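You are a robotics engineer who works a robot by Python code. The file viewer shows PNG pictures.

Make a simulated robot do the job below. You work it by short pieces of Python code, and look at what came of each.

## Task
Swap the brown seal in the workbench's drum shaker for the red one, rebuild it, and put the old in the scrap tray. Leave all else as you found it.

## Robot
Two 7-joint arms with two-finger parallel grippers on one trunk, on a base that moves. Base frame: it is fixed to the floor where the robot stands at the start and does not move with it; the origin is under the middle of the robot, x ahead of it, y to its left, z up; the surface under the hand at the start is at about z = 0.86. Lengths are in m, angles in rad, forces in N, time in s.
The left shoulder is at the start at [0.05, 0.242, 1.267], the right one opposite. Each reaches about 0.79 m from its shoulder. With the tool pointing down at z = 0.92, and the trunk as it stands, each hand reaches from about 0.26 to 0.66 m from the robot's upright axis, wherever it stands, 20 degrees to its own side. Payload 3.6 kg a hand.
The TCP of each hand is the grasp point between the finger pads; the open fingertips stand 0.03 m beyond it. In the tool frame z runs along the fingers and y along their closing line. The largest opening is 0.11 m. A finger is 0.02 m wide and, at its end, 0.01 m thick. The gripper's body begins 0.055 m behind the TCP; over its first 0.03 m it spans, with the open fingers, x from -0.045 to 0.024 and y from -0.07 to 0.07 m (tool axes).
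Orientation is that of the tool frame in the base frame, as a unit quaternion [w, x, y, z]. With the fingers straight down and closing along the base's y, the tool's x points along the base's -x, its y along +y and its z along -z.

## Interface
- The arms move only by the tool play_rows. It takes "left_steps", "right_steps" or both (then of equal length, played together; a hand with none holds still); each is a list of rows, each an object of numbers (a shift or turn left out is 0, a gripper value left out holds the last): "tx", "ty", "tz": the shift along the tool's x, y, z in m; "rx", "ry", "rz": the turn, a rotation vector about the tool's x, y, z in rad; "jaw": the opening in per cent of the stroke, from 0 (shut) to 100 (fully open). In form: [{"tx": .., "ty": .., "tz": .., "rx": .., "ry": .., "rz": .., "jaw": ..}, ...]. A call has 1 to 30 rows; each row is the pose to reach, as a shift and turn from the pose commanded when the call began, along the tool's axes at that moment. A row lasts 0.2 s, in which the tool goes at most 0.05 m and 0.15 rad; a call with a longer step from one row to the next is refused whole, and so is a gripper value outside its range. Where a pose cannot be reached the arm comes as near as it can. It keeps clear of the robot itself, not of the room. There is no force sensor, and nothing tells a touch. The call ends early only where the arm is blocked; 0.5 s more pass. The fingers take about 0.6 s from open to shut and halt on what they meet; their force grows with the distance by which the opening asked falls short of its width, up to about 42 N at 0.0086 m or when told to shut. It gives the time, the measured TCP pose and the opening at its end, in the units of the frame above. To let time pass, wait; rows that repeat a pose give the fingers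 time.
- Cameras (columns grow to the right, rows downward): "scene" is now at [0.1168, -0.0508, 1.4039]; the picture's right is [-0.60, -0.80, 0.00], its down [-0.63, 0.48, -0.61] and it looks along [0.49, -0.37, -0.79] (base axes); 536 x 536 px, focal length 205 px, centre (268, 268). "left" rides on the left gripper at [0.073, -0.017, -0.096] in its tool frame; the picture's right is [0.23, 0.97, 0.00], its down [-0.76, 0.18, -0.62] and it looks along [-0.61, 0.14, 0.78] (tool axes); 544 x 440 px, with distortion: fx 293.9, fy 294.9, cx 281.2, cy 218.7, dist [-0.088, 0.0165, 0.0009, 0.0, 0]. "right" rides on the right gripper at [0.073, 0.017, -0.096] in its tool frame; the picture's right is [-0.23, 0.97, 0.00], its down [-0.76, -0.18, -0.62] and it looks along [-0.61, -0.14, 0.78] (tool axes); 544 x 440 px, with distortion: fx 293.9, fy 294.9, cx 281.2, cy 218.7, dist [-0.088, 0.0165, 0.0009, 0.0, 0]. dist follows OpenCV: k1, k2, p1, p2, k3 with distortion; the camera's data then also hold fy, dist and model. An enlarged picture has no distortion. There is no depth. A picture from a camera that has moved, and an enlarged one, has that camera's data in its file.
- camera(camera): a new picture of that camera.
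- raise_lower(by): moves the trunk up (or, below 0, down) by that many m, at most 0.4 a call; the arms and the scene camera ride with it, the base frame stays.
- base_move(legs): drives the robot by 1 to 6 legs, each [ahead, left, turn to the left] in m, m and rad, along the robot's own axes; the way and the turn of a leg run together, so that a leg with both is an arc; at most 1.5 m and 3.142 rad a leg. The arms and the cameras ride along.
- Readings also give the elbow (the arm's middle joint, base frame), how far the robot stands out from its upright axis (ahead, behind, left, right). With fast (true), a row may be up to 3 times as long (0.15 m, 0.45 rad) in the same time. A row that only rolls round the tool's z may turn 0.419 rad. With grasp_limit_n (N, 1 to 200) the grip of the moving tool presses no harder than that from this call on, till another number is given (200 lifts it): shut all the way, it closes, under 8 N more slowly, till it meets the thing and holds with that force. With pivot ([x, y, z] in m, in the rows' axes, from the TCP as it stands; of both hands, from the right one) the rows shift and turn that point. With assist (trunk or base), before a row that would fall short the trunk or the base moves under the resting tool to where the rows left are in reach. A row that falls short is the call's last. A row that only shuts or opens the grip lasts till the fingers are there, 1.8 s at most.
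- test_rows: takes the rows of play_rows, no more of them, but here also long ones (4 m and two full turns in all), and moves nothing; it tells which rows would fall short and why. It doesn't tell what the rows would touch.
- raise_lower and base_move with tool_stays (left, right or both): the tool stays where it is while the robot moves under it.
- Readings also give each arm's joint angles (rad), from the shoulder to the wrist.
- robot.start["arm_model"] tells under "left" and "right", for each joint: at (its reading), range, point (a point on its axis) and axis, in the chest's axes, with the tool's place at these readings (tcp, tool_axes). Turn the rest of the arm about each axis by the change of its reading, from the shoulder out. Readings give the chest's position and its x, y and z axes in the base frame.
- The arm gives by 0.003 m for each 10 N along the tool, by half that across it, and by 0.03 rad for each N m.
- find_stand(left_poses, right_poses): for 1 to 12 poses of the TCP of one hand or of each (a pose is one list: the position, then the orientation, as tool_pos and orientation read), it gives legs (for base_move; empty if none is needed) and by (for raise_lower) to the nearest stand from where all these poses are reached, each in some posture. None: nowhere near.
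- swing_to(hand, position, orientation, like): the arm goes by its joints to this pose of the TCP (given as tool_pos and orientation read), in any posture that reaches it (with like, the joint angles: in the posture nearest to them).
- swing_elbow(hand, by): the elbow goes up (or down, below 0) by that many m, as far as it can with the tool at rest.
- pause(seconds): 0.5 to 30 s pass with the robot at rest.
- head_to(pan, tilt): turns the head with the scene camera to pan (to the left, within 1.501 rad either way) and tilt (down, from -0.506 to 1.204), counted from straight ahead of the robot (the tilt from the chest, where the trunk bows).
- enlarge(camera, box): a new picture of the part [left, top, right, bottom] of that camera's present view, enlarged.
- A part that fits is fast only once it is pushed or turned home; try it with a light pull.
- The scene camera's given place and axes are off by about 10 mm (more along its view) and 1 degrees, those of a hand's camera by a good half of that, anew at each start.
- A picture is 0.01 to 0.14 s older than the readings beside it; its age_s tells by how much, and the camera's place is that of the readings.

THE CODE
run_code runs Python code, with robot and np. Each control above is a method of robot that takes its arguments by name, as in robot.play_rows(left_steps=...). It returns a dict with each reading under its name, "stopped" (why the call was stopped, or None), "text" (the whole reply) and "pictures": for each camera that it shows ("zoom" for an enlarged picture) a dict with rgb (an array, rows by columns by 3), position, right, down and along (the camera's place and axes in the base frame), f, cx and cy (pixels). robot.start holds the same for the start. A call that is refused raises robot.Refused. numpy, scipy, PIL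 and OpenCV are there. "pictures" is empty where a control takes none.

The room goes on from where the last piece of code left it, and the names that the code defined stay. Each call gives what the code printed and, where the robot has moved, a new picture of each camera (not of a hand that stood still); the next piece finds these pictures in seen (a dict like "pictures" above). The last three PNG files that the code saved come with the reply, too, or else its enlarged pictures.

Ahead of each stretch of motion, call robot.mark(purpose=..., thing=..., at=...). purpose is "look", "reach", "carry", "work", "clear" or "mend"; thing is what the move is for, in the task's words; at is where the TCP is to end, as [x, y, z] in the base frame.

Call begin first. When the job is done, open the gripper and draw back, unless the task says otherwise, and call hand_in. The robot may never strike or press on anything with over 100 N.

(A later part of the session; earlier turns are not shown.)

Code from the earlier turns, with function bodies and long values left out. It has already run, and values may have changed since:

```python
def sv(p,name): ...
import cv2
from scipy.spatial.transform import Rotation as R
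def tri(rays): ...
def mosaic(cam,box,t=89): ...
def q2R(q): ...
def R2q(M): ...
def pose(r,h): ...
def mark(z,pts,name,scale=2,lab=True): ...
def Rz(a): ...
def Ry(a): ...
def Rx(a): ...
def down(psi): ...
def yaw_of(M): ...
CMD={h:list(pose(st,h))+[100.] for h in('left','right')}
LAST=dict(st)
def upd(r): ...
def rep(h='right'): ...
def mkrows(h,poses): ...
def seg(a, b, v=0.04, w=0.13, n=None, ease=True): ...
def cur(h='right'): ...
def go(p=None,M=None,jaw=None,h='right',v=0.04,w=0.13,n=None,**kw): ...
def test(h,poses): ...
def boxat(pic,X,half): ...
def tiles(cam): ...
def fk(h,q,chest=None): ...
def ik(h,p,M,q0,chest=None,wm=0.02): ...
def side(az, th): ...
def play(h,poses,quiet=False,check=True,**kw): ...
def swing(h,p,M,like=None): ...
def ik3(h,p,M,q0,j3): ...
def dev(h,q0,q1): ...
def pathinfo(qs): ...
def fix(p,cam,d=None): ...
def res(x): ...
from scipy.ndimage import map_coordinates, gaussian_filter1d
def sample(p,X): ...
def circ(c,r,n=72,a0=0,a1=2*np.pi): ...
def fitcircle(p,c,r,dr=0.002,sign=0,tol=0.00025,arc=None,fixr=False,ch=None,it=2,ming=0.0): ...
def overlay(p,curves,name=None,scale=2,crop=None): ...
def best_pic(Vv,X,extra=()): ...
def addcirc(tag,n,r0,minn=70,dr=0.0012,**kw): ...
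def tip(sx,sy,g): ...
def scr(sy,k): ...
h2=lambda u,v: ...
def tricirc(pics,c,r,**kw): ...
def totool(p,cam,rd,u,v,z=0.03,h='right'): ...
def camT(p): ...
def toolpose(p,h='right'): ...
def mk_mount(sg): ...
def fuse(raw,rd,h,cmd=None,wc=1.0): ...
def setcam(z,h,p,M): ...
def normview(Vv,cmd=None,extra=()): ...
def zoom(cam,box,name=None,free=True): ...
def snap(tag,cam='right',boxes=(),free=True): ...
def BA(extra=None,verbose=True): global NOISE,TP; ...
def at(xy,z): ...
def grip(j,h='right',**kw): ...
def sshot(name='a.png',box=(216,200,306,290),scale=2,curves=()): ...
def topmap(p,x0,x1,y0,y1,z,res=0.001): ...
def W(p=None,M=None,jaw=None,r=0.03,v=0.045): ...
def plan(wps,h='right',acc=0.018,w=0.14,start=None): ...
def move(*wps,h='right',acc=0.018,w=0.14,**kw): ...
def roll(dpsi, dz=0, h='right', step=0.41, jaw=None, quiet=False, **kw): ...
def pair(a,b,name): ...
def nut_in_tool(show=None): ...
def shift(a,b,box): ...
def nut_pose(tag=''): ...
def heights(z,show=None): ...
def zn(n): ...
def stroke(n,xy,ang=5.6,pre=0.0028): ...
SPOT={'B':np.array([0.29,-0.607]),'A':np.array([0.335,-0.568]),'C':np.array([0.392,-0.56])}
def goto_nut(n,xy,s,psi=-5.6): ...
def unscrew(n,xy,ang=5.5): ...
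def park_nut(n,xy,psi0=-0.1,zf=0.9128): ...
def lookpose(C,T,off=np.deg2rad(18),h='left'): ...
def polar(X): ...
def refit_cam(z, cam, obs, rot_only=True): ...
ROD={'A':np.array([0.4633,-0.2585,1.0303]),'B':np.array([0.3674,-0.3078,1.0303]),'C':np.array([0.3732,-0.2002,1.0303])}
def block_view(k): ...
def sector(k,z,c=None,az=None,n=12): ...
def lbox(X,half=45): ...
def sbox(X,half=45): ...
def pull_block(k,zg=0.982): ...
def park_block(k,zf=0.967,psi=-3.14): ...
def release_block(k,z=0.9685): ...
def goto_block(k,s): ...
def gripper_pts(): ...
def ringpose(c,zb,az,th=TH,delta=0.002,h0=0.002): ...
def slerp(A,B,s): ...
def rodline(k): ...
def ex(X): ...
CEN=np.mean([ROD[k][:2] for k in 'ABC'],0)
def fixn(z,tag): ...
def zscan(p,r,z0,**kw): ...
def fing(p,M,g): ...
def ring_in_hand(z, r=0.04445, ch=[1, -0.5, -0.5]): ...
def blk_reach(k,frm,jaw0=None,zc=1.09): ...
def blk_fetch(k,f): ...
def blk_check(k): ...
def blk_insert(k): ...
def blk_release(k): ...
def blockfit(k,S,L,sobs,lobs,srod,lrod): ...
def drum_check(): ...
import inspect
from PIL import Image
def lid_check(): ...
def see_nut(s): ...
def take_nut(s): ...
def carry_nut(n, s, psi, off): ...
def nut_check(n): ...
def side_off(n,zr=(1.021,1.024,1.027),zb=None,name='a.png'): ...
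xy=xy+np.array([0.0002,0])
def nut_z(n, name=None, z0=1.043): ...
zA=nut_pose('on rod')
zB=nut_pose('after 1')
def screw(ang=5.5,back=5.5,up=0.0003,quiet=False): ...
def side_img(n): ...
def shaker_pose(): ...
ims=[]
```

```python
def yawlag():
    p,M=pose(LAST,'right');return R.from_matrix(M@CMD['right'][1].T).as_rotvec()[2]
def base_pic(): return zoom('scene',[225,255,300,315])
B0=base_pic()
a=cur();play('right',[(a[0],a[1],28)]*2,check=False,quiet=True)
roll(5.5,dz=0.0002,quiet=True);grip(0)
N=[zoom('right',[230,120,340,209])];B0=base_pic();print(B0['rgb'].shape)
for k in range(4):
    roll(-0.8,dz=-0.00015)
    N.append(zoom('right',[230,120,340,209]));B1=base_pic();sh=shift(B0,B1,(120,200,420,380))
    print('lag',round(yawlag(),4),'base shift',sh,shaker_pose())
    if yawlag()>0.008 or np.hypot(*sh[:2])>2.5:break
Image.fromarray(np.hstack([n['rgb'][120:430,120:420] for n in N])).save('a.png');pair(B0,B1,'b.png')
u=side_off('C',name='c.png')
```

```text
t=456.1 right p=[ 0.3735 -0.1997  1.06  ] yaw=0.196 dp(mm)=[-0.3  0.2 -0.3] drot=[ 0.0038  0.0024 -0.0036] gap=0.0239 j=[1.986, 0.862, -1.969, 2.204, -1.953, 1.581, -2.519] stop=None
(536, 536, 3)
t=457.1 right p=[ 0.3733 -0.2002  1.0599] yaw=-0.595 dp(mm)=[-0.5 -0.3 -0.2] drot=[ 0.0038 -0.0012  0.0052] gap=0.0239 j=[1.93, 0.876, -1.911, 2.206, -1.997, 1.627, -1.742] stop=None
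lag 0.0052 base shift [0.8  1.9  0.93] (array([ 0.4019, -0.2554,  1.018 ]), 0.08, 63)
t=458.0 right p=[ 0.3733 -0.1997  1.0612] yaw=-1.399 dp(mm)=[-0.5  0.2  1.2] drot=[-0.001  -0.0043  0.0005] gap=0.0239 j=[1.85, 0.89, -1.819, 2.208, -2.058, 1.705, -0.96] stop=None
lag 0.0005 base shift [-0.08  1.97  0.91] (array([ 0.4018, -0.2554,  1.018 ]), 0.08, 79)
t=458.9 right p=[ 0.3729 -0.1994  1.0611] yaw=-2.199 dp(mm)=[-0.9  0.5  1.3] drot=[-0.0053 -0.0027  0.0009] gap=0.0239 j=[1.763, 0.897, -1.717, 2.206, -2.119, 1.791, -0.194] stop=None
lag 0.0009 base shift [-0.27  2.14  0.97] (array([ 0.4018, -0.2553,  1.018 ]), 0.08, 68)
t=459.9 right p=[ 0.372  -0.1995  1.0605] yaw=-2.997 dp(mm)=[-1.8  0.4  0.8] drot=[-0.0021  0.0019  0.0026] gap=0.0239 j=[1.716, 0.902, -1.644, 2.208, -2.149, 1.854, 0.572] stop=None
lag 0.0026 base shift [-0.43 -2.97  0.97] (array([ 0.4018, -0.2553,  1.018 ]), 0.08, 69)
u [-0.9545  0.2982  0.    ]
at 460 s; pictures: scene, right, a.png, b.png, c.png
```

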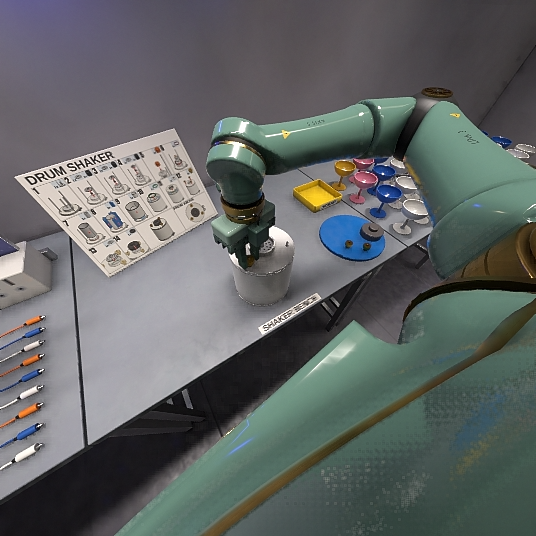

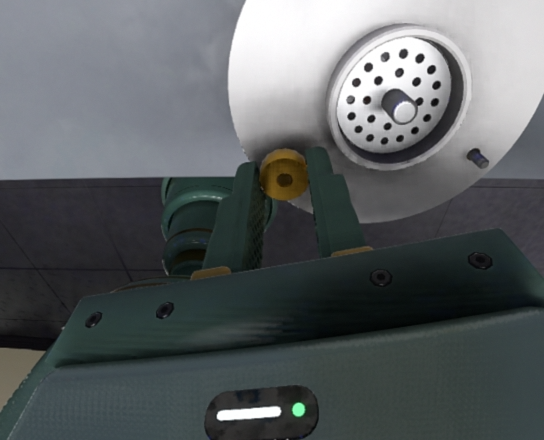

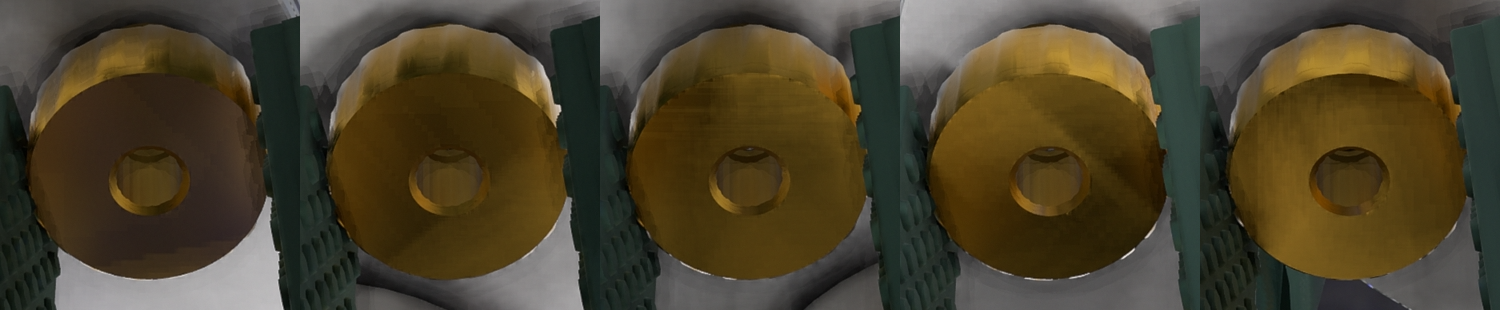

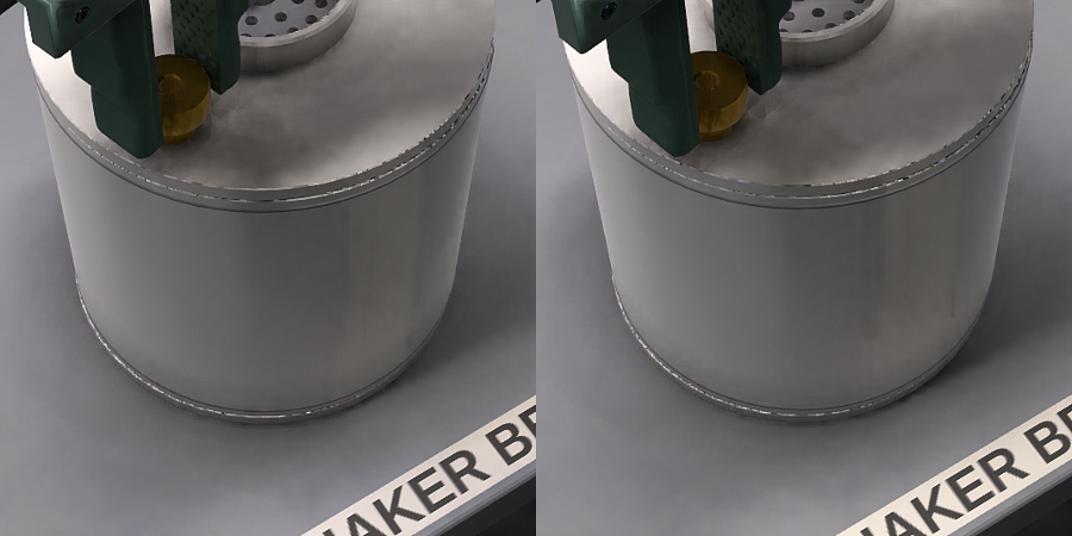

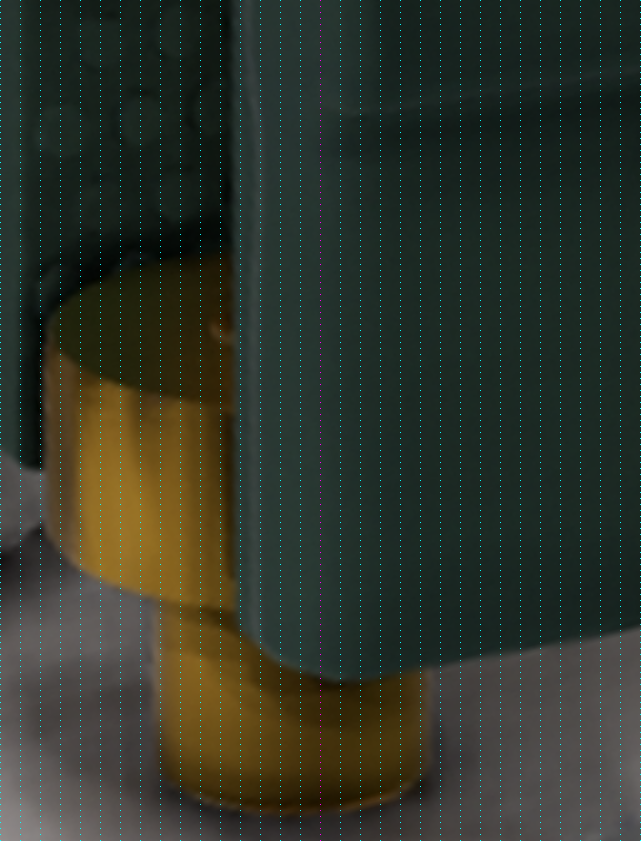

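```python
N=[N[-1]];c0=shaker_pose()[0]
for k in range(4):
    roll(-0.55,dz=-0.00005)
    N.append(zoom('right',[230,120,340,209]));c=shaker_pose()[0]
    print('lag',round(yawlag(),4),'shaker',np.round((c-c0)*1000,1),'nut',shift(N[0],N[-1],(230,140,320,200)))
    if yawlag()>0.009 or np.linalg.norm(c-c0)>0.0007:break
Image.fromarray(np.hstack([n['rgb'][120:430,120:420] for n in N])).save('a.png')
u=side_off('C',name='c.png')
```

```text
t=460.8 right p=[ 0.374  -0.2003  1.0614] yaw=2.739 dp(mm)=[ 0.2 -0.4  1.8] drot=[-0.0035  0.0028  0.0058] gap=0.0236 j=[1.648, 0.904, -1.566, 2.204, -2.199, 1.915, 1.086] stop=None
lag 0.0058 shaker [-0.2  0.   0. ] nut [-1.74 10.08  0.67]
t=461.8 right p=[ 0.3735 -0.1999  1.0614] yaw=2.193 dp(mm)=[-0.3 -0.   1.8] drot=[0.0001 0.0045 0.0097] gap=0.0236 j=[1.574, 0.904, -1.482, 2.206, -2.251, 1.981, 1.595] stop=None
lag 0.0097 shaker [-0.1  0.1  0. ] nut [0.96 3.62 0.71]
u [-0.9545  0.2983  0.    ]
at 462 s; pictures: scene, right, a.png, c.png
```

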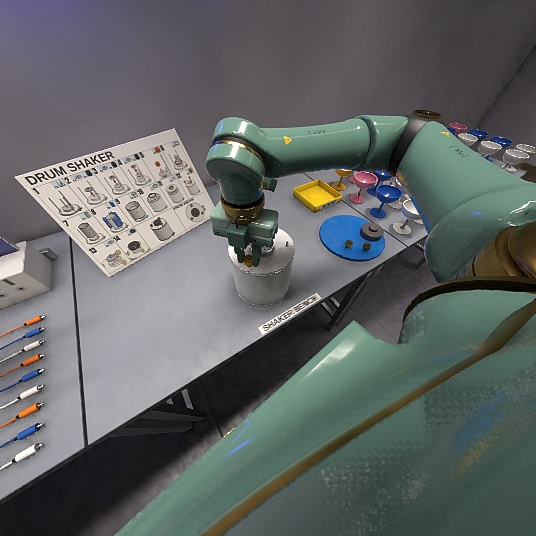

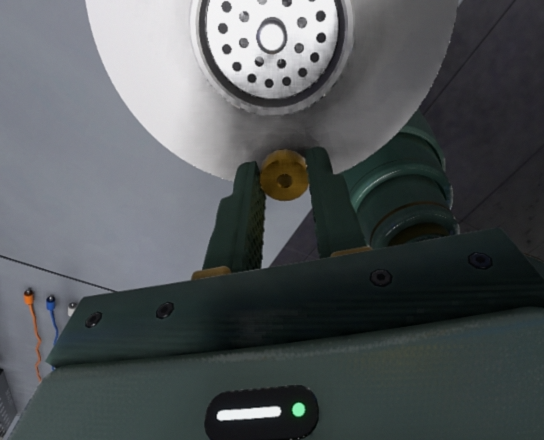

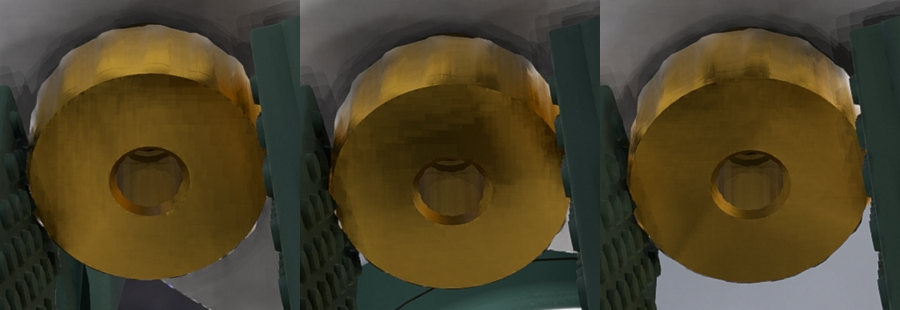

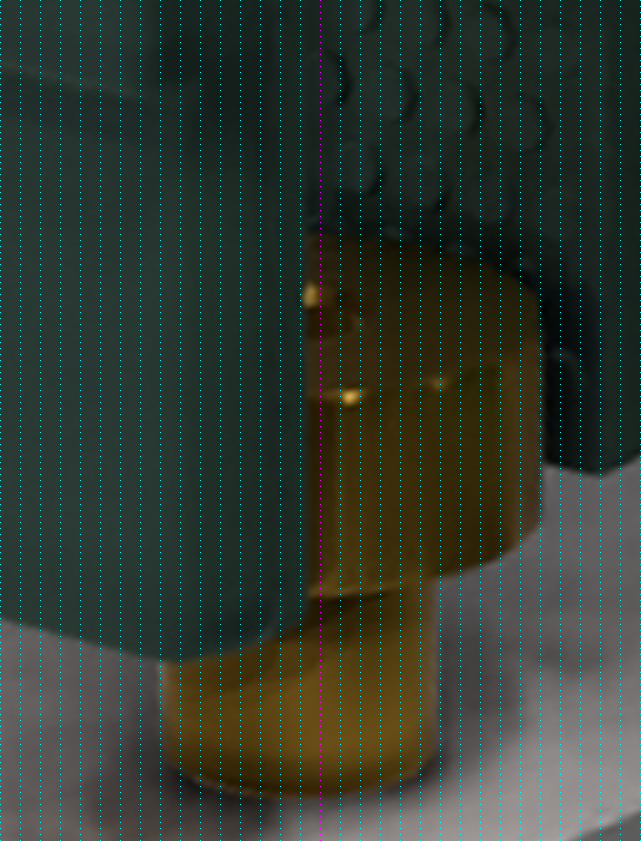

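```python
ims=[cv2.resize(n['rgb'][130:300,130:410],None,fx=3,fy=3,interpolation=cv2.INTER_CUBIC) for n in N]
Image.fromarray(np.vstack(ims)).save('a.png')
```

```text
at 462 s; pictures: a.png
```

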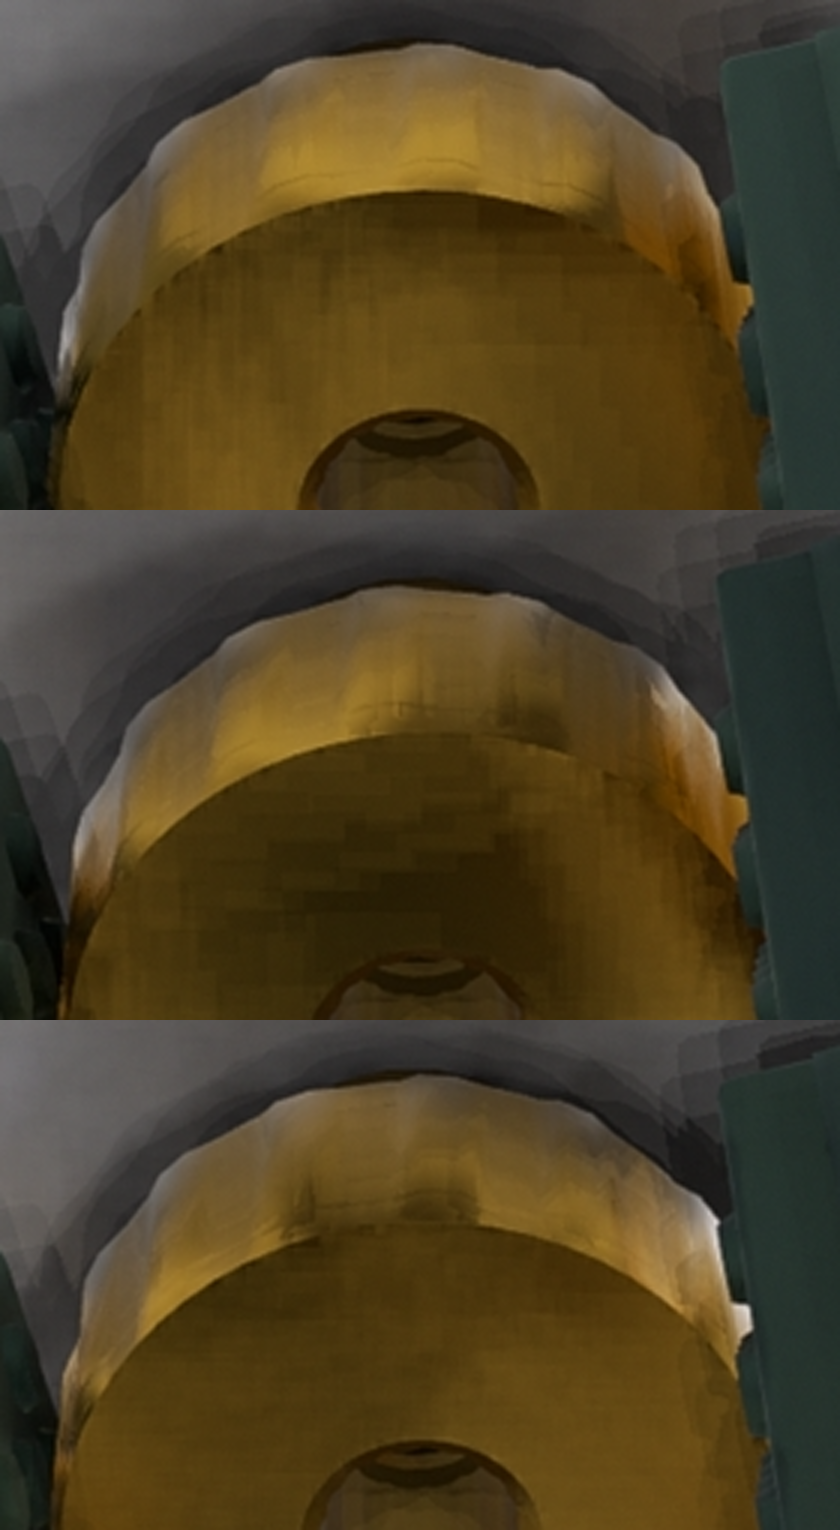

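```python
def knurl(z,ztop=1.040,n='C',plot=None):
    zf=fix(z,'right');f=fitcircle(zf,at(ROD[n],ztop),.0122,dr=0.002,tol=0.0002)
    c=f[0].copy();sc=f[1]/0.01215
    o=zf['position'];az=np.arctan2(*(o[:2]-c[:2])[::-1])
    a=az+np.linspace(-0.95,0.95,191);rr=np.linspace(0.0105,0.0145,81)*sc
    cc=c-np.array([0,0,0.0100])
    X=cc+rr[None,:,None]*np.stack([np.cos(a),np.sin(a),0*a],1)[:,None,:]
    col,ok=sample(zf,X);g=-gaussian_filter1d(col.mean(2),1.5,axis=1,order=1,mode='nearest')
    g=gaussian_filter1d(g,1.5,axis=0)
    j=g.argmax(1);r=rr[j]
    A0=np.stack([np.ones_like(a),a-az,(a-az)**2],1);out=[]
    for K in (14,15,16,17,18,20):
        A=np.c_[A0,np.cos(K*a),np.sin(K*a)];w=np.ones(len(a))
        for it in range(4):
            s=np.linalg.lstsq(A*w[:,None],r*w,rcond=None)[0];e=r-A@s;w=1/np.sqrt(1+(e/0.0001)**2)
        out.append((K,round(np.hypot(s[3],s[4])*1000,3),round((np.arctan2(s[4],s[3])/K)%(2*np.pi/K),3)))
    return out,col
cols=[]
for z in N:
    o,col=knurl(z);print(o);cols.append(col.transpose(1,0,2)[::-1])
Image.fromarray(cv2.resize(np.vstack(cols).astype(np.uint8),None,fx=4,fy=3)).save('a.png')
```

```text
[(14, np.float64(0.091), np.float64(0.284)), (15, np.float64(0.117), np.float64(0.26)), (16, np.float64(0.13), np.float64(0.242)), (17, np.float64(0.11), np.float64(0.227)), (18, np.float64(0.071), np.float64(0.209)), (20, np.float64(0.052), np.float64(0.023))]
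[(14, np.float64(0.093), np.float64(0.38)), (15, np.float64(0.123), np.float64(0.314)), (16, np.float64(0.134), np.float64(0.256)), (17, np.float64(0.113), np.float64(0.204)), (18, np.float64(0.071), np.float64(0.151)), (20, np.float64(0.054), np.float64(0.255))]
[(14, np.float64(0.089), np.float64(0.083)), (15, np.float64(0.114), np.float64(0.0)), (16, np.float64(0.116), np.float64(0.326)), (17, np.float64(0.094), np.float64(0.246)), (18, np.float64(0.058), np.float64(0.179)), (20, np.float64(0.03), np.float64(0.17))]
at 462 s; pictures: a.png
```

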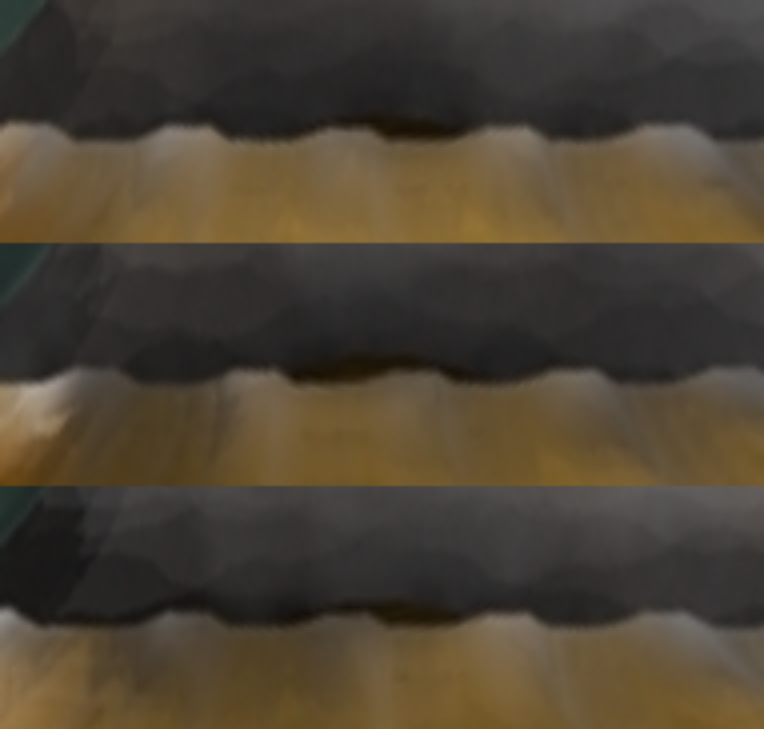

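```python
def kph(n='C'):
    z=zoom('right',[230,120,340,209]);o,col=knurl(z,n=n);return o[2][2],z
ph=kph()[0];print(ph)
for k in range(3):
    roll(-0.17,quiet=True);p2,z=kph();d=(p2-ph+0.1)%(np.pi/8);d=d-np.pi/8-0.1 if d>0.17 else d-0.1
    print('phase',p2,'turned',round(d,3),'lag',round(yawlag(),4),'gap',LAST['right_finger_gap'],shaker_pose()[0]);ph=p2
    if abs(d)<0.04 and k>=1:break
rep()
```

```text
0.324
phase 0.313 turned -0.011 lag 0.004 gap 0.0237 [ 0.4018 -0.2552  1.018 ]
phase 0.316 turned 0.003 lag 0.0058 gap 0.0235 [ 0.4017 -0.2552  1.018 ]
t=463.3 right p=[ 0.3733 -0.1985  1.0607] yaw=1.849 dp(mm)=[-0.5  1.4  1.1] drot=[-0.0032  0.0024  0.0058] gap=0.0235 j=[1.529, 0.899, -1.429, 2.208, -2.293, 2.028, 1.915] stop=None
at 463 s; pictures: scene, right, 871_zoom.png, 874_zoom.png, 875_zoom.png
```

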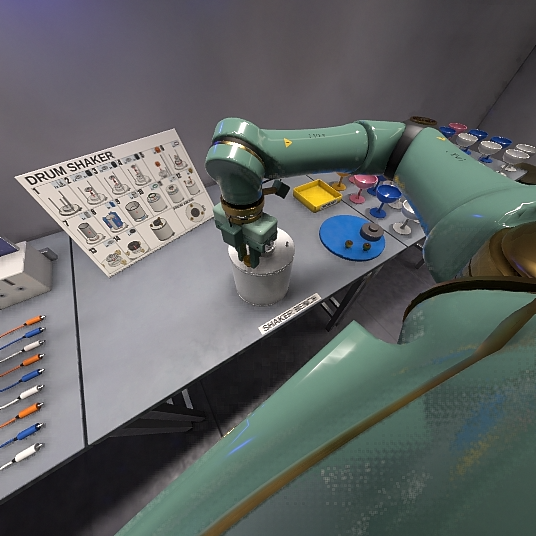

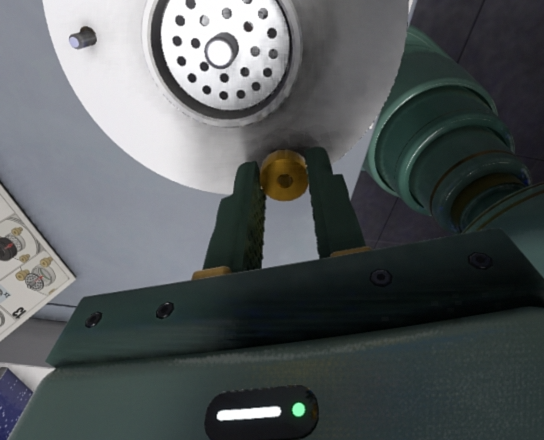

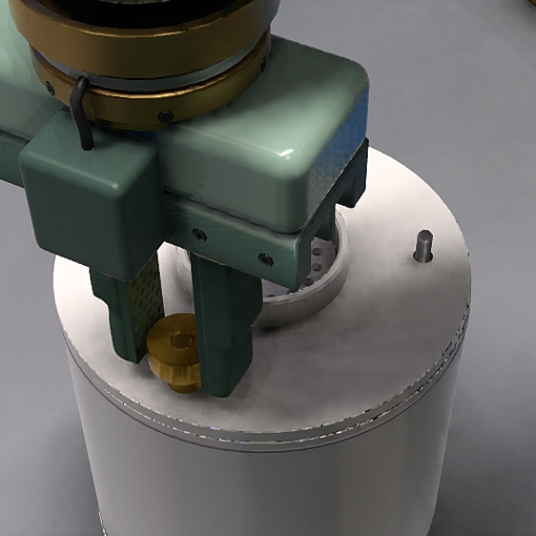

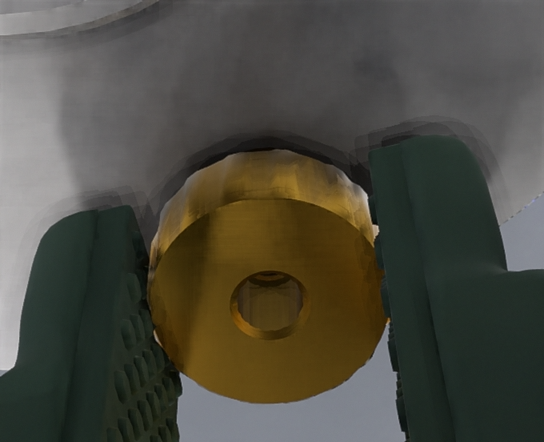

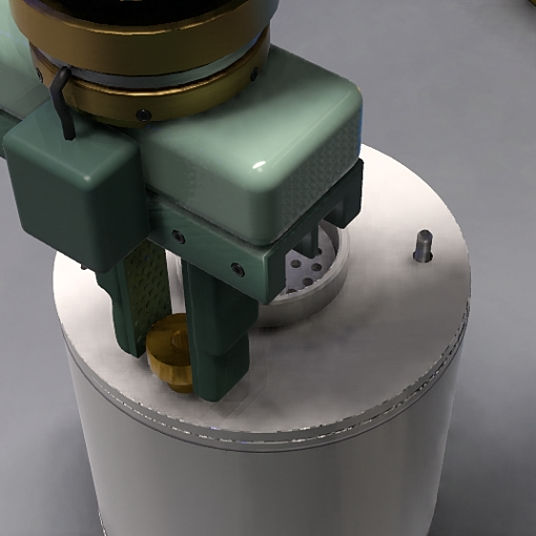

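```python
def leave_to_mat(xy,s,psi0,psi=-2.8,z=0.935,jaw=32,thing='thumb nut',zg=0.913):
    robot.mark(purpose='clear',thing='thumb nut',at=list(at(xy,1.095)))
    a=cur();play('right',[(a[0],a[1],28)]*2,check=False,quiet=True)
    robot.mark(purpose='reach',thing=thing,at=list(at(s,zg)))
    mid=xy+(s-xy)*0.55
    move(W(at(xy,1.105),down(psi0),28,r=0.022,v=0.03),W(at(mid,1.095),down(psi0+(psi-psi0)*0.55),jaw,r=0.06),W(at(s,0.99),down(psi),jaw,r=0.04),W(at(s,z),down(psi),jaw,v=0.03),w=0.148)
leave_to_mat(xy,SPOT['A']+np.array([0,-0.0015]),yaw_of(cur()[1])-2*np.pi)
sA=see_nut(SPOT['A'])
Sq=zoom('scene',[220,205,305,290]);zs=fix(Sq,'scene');sv(Sq,'b.png')
def nut_height(n):
    S=zoom('scene',sbox(at(ROD[n],1.035),12));p=fix(S,'scene');f=fitcircle(p,at(ROD[n],1.040),0.01215,dr=0.002,tol=0.0002)
    o,dd=p['position'],f[0]-p['position'];t=((ROD[n][:2]-o[:2])@dd[:2])/(dd[:2]@dd[:2]);return np.round(o+dd*t,4),round(f[1]*t*1000,2),f[2]
print(nut_height('C'))
for n in 'AB':
    S=zoom('scene',sbox(at(ROD[n],1.03),12));print(n,ROD[n],fitcircle(fix(S,'scene'),ROD[n],0.0020,dr=0.001,tol=0.00015))
```

```text
rows 17
t=467.9 right p=[ 0.3339 -0.5677  0.9367] yaw=-2.800 dp(mm)=[-1.1  1.8  1.7] drot=[-0.0003  0.002  -0.0001] gap=0.0356 j=[1.386, 1.6, -1.719, 1.653, -1.981, 1.356, -0.667] stop=None
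(array([ 0.3349, -0.5696,  0.893 ]), np.float64(0.012206082666433875), 115) (array([ 0.3348, -0.5695,  0.893 ]), np.float64(0.00412123421986826), 100)
(array([ 0.3737, -0.1998,  1.0396]), np.float64(12.15), 96)
A [ 0.4639 -0.2584  1.0304] (array([ 0.4637, -0.2585,  1.0304]), np.float64(0.00193732362454539), 87)
B [ 0.3682 -0.3077  1.0304] (array([ 0.3677, -0.3073,  1.0304]), np.float64(0.0019667657959383405), 100)
at 468 s; pictures: scene, right, a.png, b.png
```

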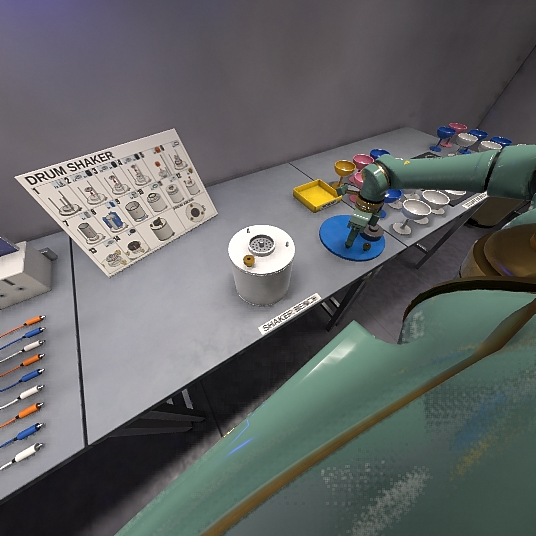

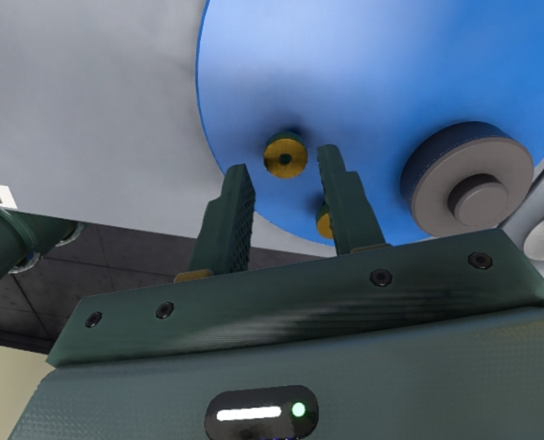

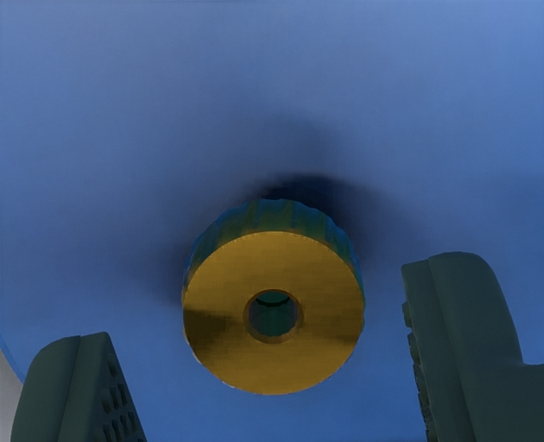

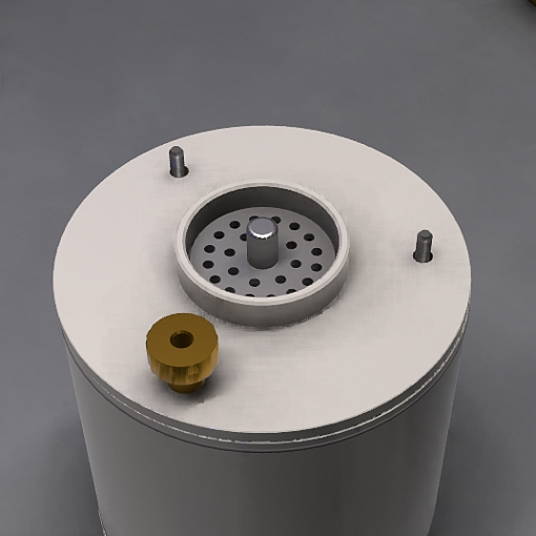

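```python
ROD['A']=np.array([0.4638,-0.2585,1.0304]);ROD['B']=np.array([0.3680,-0.3075,1.0304])
z=take_nut(sA)
xy=carry_nut('A',sA,-0.1,z['nut'])
z=nut_check('A');u=side_off('A',name='c.png')
```

```text
t=470.1 right p=[ 0.3333 -0.5694  0.9136] yaw=-2.802 dp(mm)=[-1.6  0.2  0.6] drot=[-0.0003  0.002  -0.0021] gap=0.0234 j=[1.344, 1.571, -1.745, 1.618, -1.951, 1.271, -0.639] stop=None
gripped nut top in tool: at z=19.8 [ 1.22 -0.19 19.8 ] r 12.17 93 -> by size [ 0.13 -0.42 21.62]
rows 22
t=475.1 right p=[ 0.4638 -0.2585  1.0773] yaw=-0.100 dp(mm)=[-1.2 -0.1  0.8] drot=[ 0.0001  0.002  -0.    ] gap=0.0233 j=[1.663, 0.911, -1.539, 1.834, -2.199, 1.955, -2.756] stop=None
held nut top in tool: at z=19.8 [ 1.19 -0.18 19.8 ] r 12.16 92 -> by size [ 0.02 -0.43 21.76]
nut by hand cam [ 0.4638 -0.2585  1.0567] rod [ 0.4638 -0.2585  1.0304]
u [-0.9908  0.1351  0.    ]
at 475 s; pictures: scene, right, b.png, a.png, c.png
```

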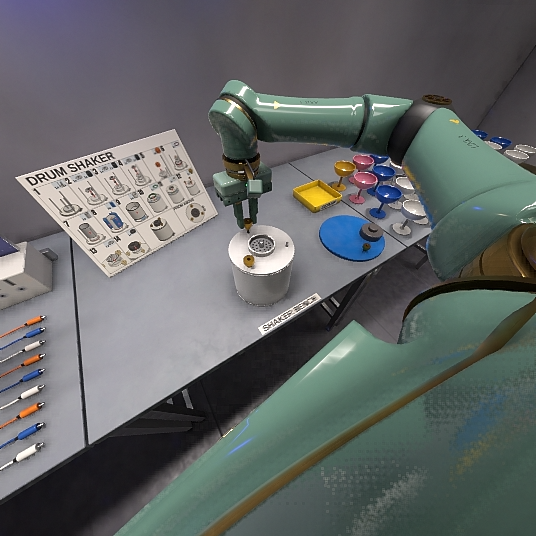

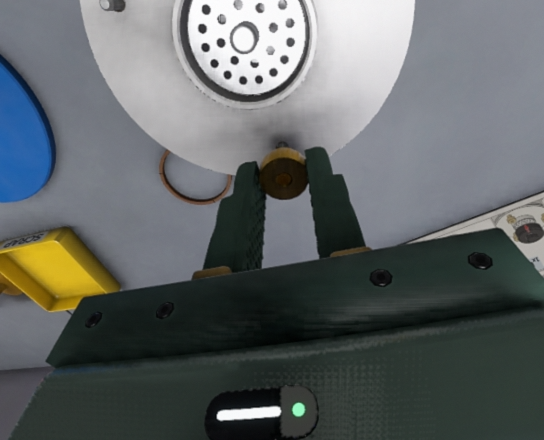

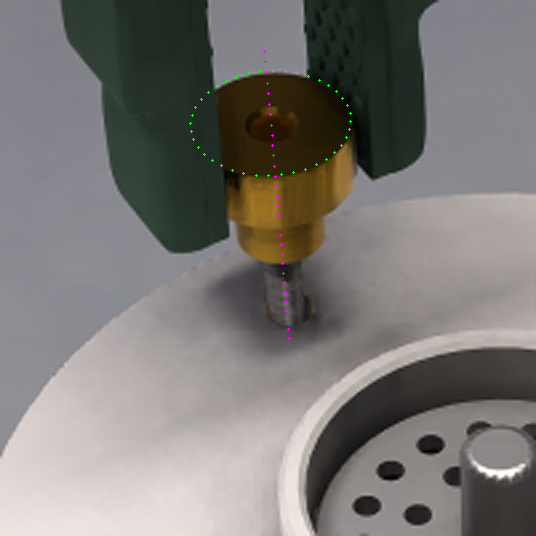

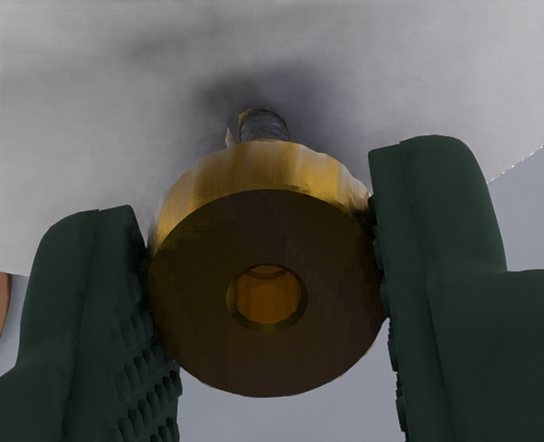

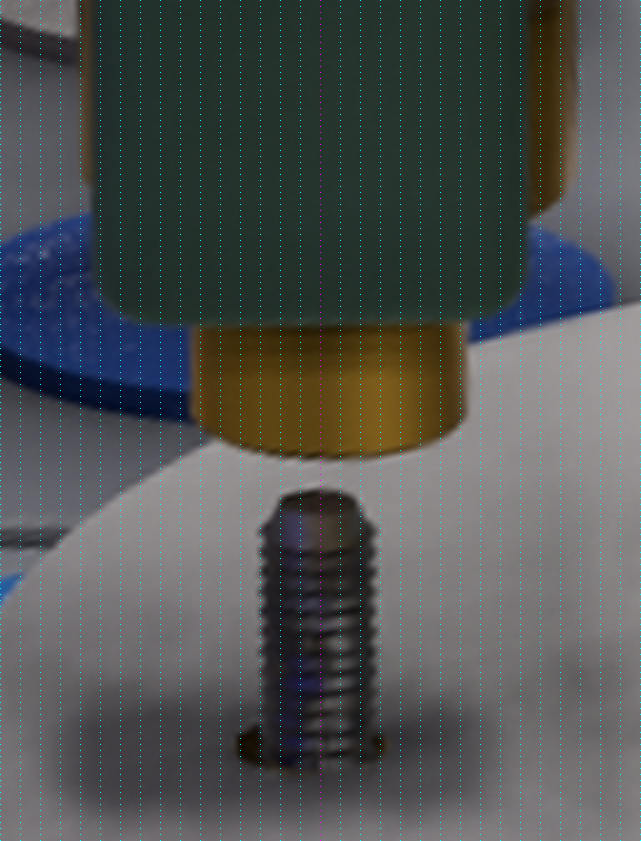

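```python
def roll_piv(dpsi,dz,off,step=0.405):
    p0,M0,j=cur();off=np.array([off[0],off[1],0.])
    n=int(np.ceil(abs(dpsi)/step+1));wts=np.ones(n);wts[0]=wts[-1]=0.5;s=np.cumsum(wts)/wts.sum()
    rows=[dict(tz=float(-dz*k),rz=float(-dpsi*k),jaw=float(j)) for k in s]
    tr=robot.test_rows(right_steps=rows)
    if 'short' in tr['text']:print(tr['text']);raise RuntimeError('unreachable')
    try: r=robot.play_rows(right_steps=rows,pivot=[float(v) for v in off])
    except robot.Refused as e:
        print('refused',e);return roll(dpsi,dz)
    upd(r);LAST['rtext']=r['text']
    if r['stopped'] or 'out of reach' in r['text']:
        print('STOPPED',r['text']);p,M=pose(r,'right');CMD['right']=[p,M,j];rep();return False
    M=M0@Rz(-dpsi);CMD['right']=[p0+M0@off-M@off+M0[:,2]*(-dz),M,j];rep();return True
xy=xy+np.array([0.0004,0])
go(at(xy,1.0627),v=0.004)
i0=side_img('A')
robot.mark(purpose='work',thing='thumb nut',at=list(at(ROD['A'],1.060)))
roll_piv(-5.5,-0.0011,[0.0013,-0.0002])
i1=side_img('A');z=nut_pose('after 1')
Image.fromarray(np.hstack([i0,i1])).save('a.png')
```

```text
t=476.8 right p=[ 0.4634 -0.2592  1.0638] yaw=-0.100 dp(mm)=[-2.  -0.8  1.1] drot=[ 0.  0. -0.] gap=0.0233 j=[1.635, 0.911, -1.543, 1.833, -2.208, 1.925, -2.742] stop=None
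u [-0.9908  0.1351  0.    ]
t=480.2 right p=[ 0.4639 -0.2579  1.0627] yaw=0.679 dp(mm)=[-1.1 -0.4  1.1] drot=[-0.0012 -0.0026 -0.0043] gap=0.0233 j=[1.312, 0.86, -1.115, 1.838, -2.564, 2.267, 2.548] stop=None
u [-0.9908  0.1351  0.    ]
after 1 nut top in tool: at z=19.8 [ 1.2 -0.2 19.8] r 12.19 91 -> by size [ 0.21 -0.42 21.45]
at 480 s; pictures: scene, right, tmp.png, a.png
```

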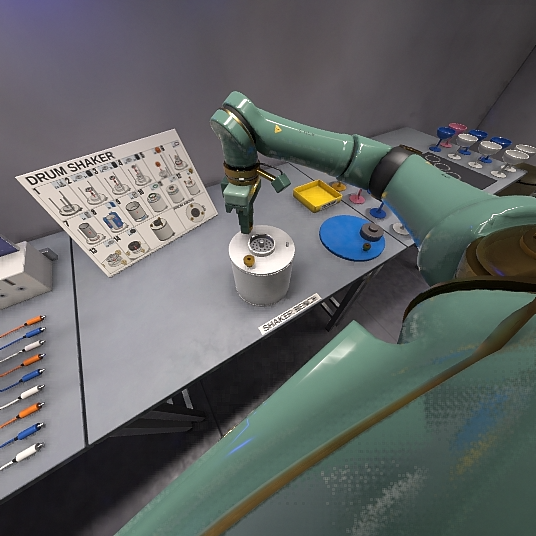

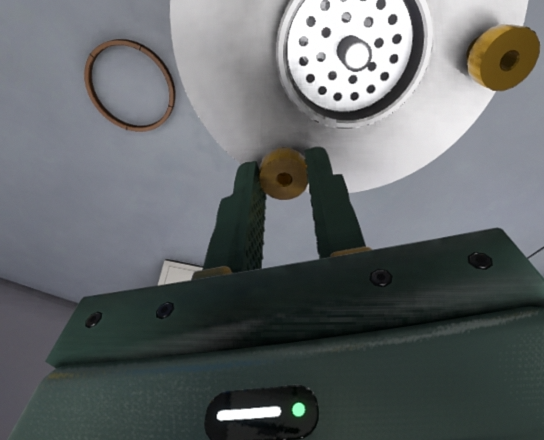

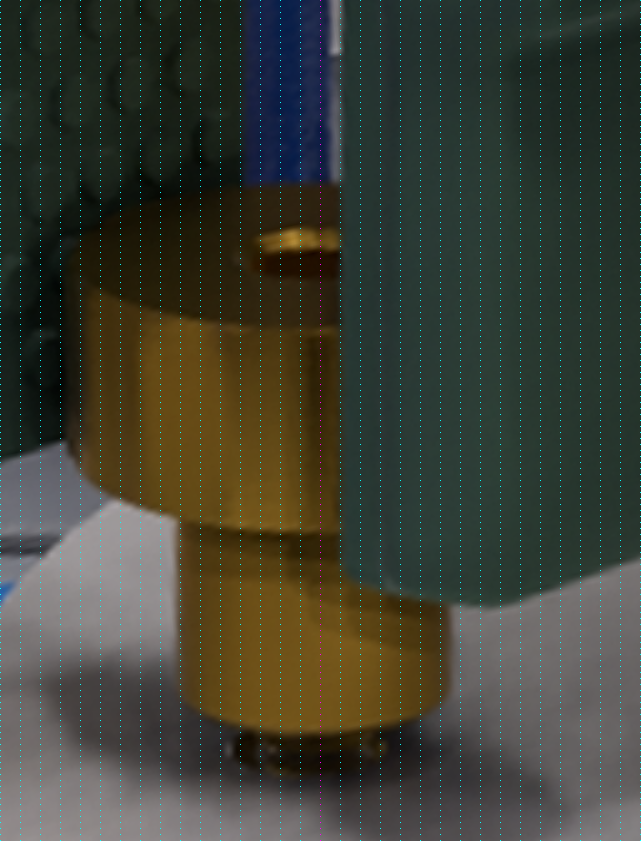

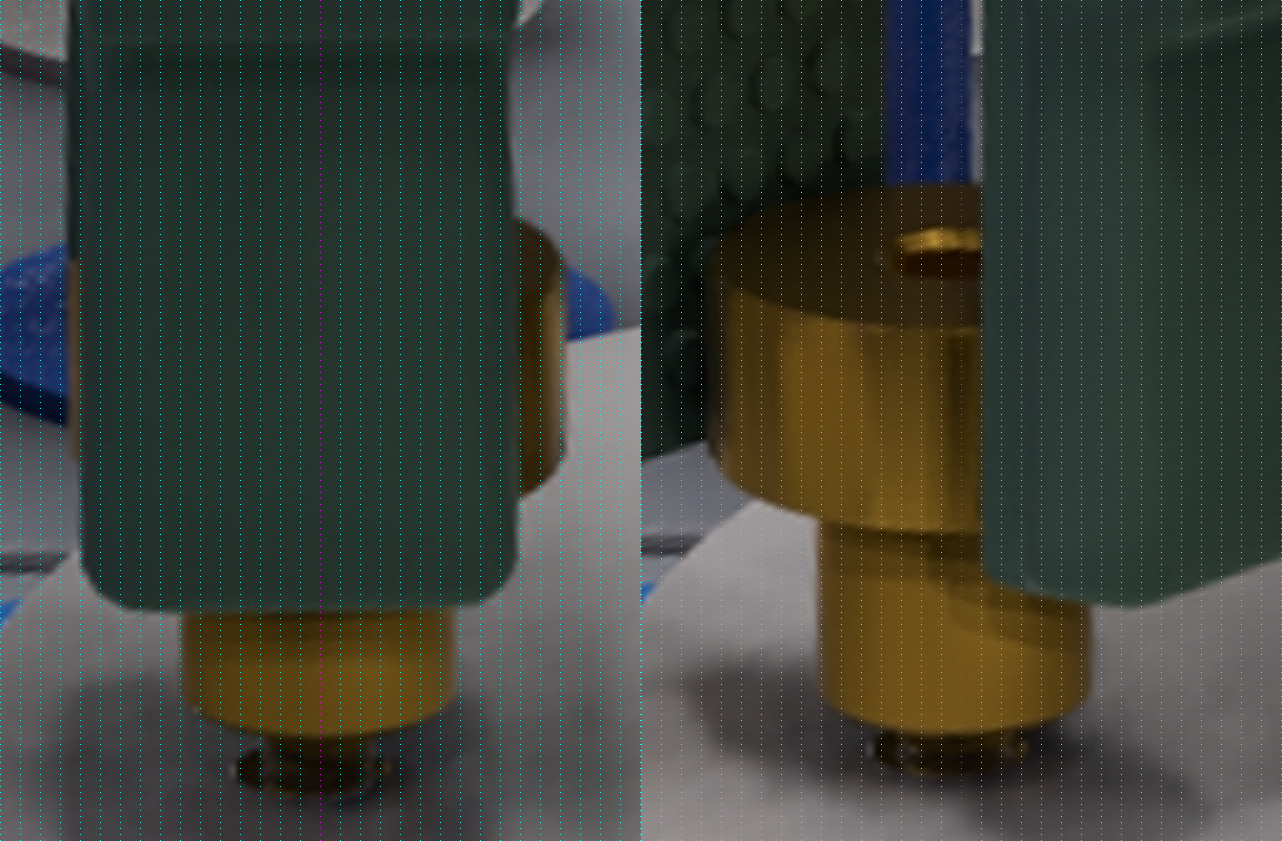

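```python
def screw(ang=5.5,back=5.5,up=0.0004,xy=None,quiet=False):
    a=cur();p=a[0] if xy is None else at(xy,a[0][2])
    play('right',[(a[0],a[1],28),(p,a[1],28)],check=False,quiet=True)
    assert roll(back,dz=up,quiet=True);grip(0,quiet=True)
    assert roll(-ang,dz=-ang/(2*np.pi)*0.001,quiet=quiet)
def tight_check(n,maxk=8):
    ph=kph(n)[0]
    for k in range(maxk):
        roll(-0.17,quiet=True);p2,z=kph(n);d=(p2-ph+0.27)%(np.pi/8)-0.27
        print('phase',p2,'turned',round(d,3),'lag',round(yawlag(),4),'gap',LAST['right_finger_gap'],shaker_pose());ph=p2
        if abs(d)<0.04:return True
    return False
ims=[]
xy=ROD['A'][:2]+np.array([0.0002,0])
for k in range(3):
    screw(xy=xy);ims.append(side_img('A')[400:])
screw(ang=4.5);ims.append(side_img('A')[400:])
print(tight_check('A',5));rep()
Image.fromarray(np.vstack([np.hstack(ims[:2]),np.hstack(ims[2:])])).save('a.png')
```

```text
t=488.7 right p=[ 0.4628 -0.2578  1.0614] yaw=0.679 dp(mm)=[-1.2  0.7  0.3] drot=[-0.0032  0.0031 -0.0043] gap=0.0237 j=[1.319, 0.866, -1.129, 1.838, -2.552, 2.253, 2.557] stop=None
u [-0.9909  0.1349  0.    ]
t=496.7 right p=[ 0.464  -0.2575  1.0615] yaw=0.677 dp(mm)=[0.  1.  0.9] drot=[ 0.      0.     -0.0062] gap=0.0231 j=[1.321, 0.867, -1.133, 1.84, -2.546, 2.248, 2.562] stop=None
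u [-0.9909  0.1349  0.    ]
t=504.9 right p=[ 0.4637 -0.259   1.0593] yaw=0.683 dp(mm)=[-0.3 -0.5 -0.9] drot=[-0.0012 -0.0026  0.0002] gap=0.0239 j=[1.323, 0.869, -1.14, 1.841, -2.543, 2.239, 2.562] stop=None
u [-0.9909  0.1348  0.    ]
t=512.7 right p=[ 0.4638 -0.259   1.0594] yaw=1.695 dp(mm)=[-0.2 -0.5 -0.5] drot=[-0.0003  0.0056  0.0121] gap=0.0234 j=[1.449, 0.894, -1.306, 1.834, -2.389, 2.103, 1.644] stop=None
u [-0.9908  0.1352  0.    ]
phase 0.255 turned -0.002 lag 0.0124 gap 0.0238 (array([ 0.4019, -0.2553,  1.018 ]), 0.08, 109)
True
t=513.4 right p=[ 0.4635 -0.2577  1.0606] yaw=1.526 dp(mm)=[-0.5  0.8  0.7] drot=[-0.0014  0.0015  0.0124] gap=0.0238 j=[1.428, 0.892, -1.278, 1.84, -2.414, 2.122, 1.803] stop=None
at 513 s; pictures: scene, right, tmp.png, a.png
```

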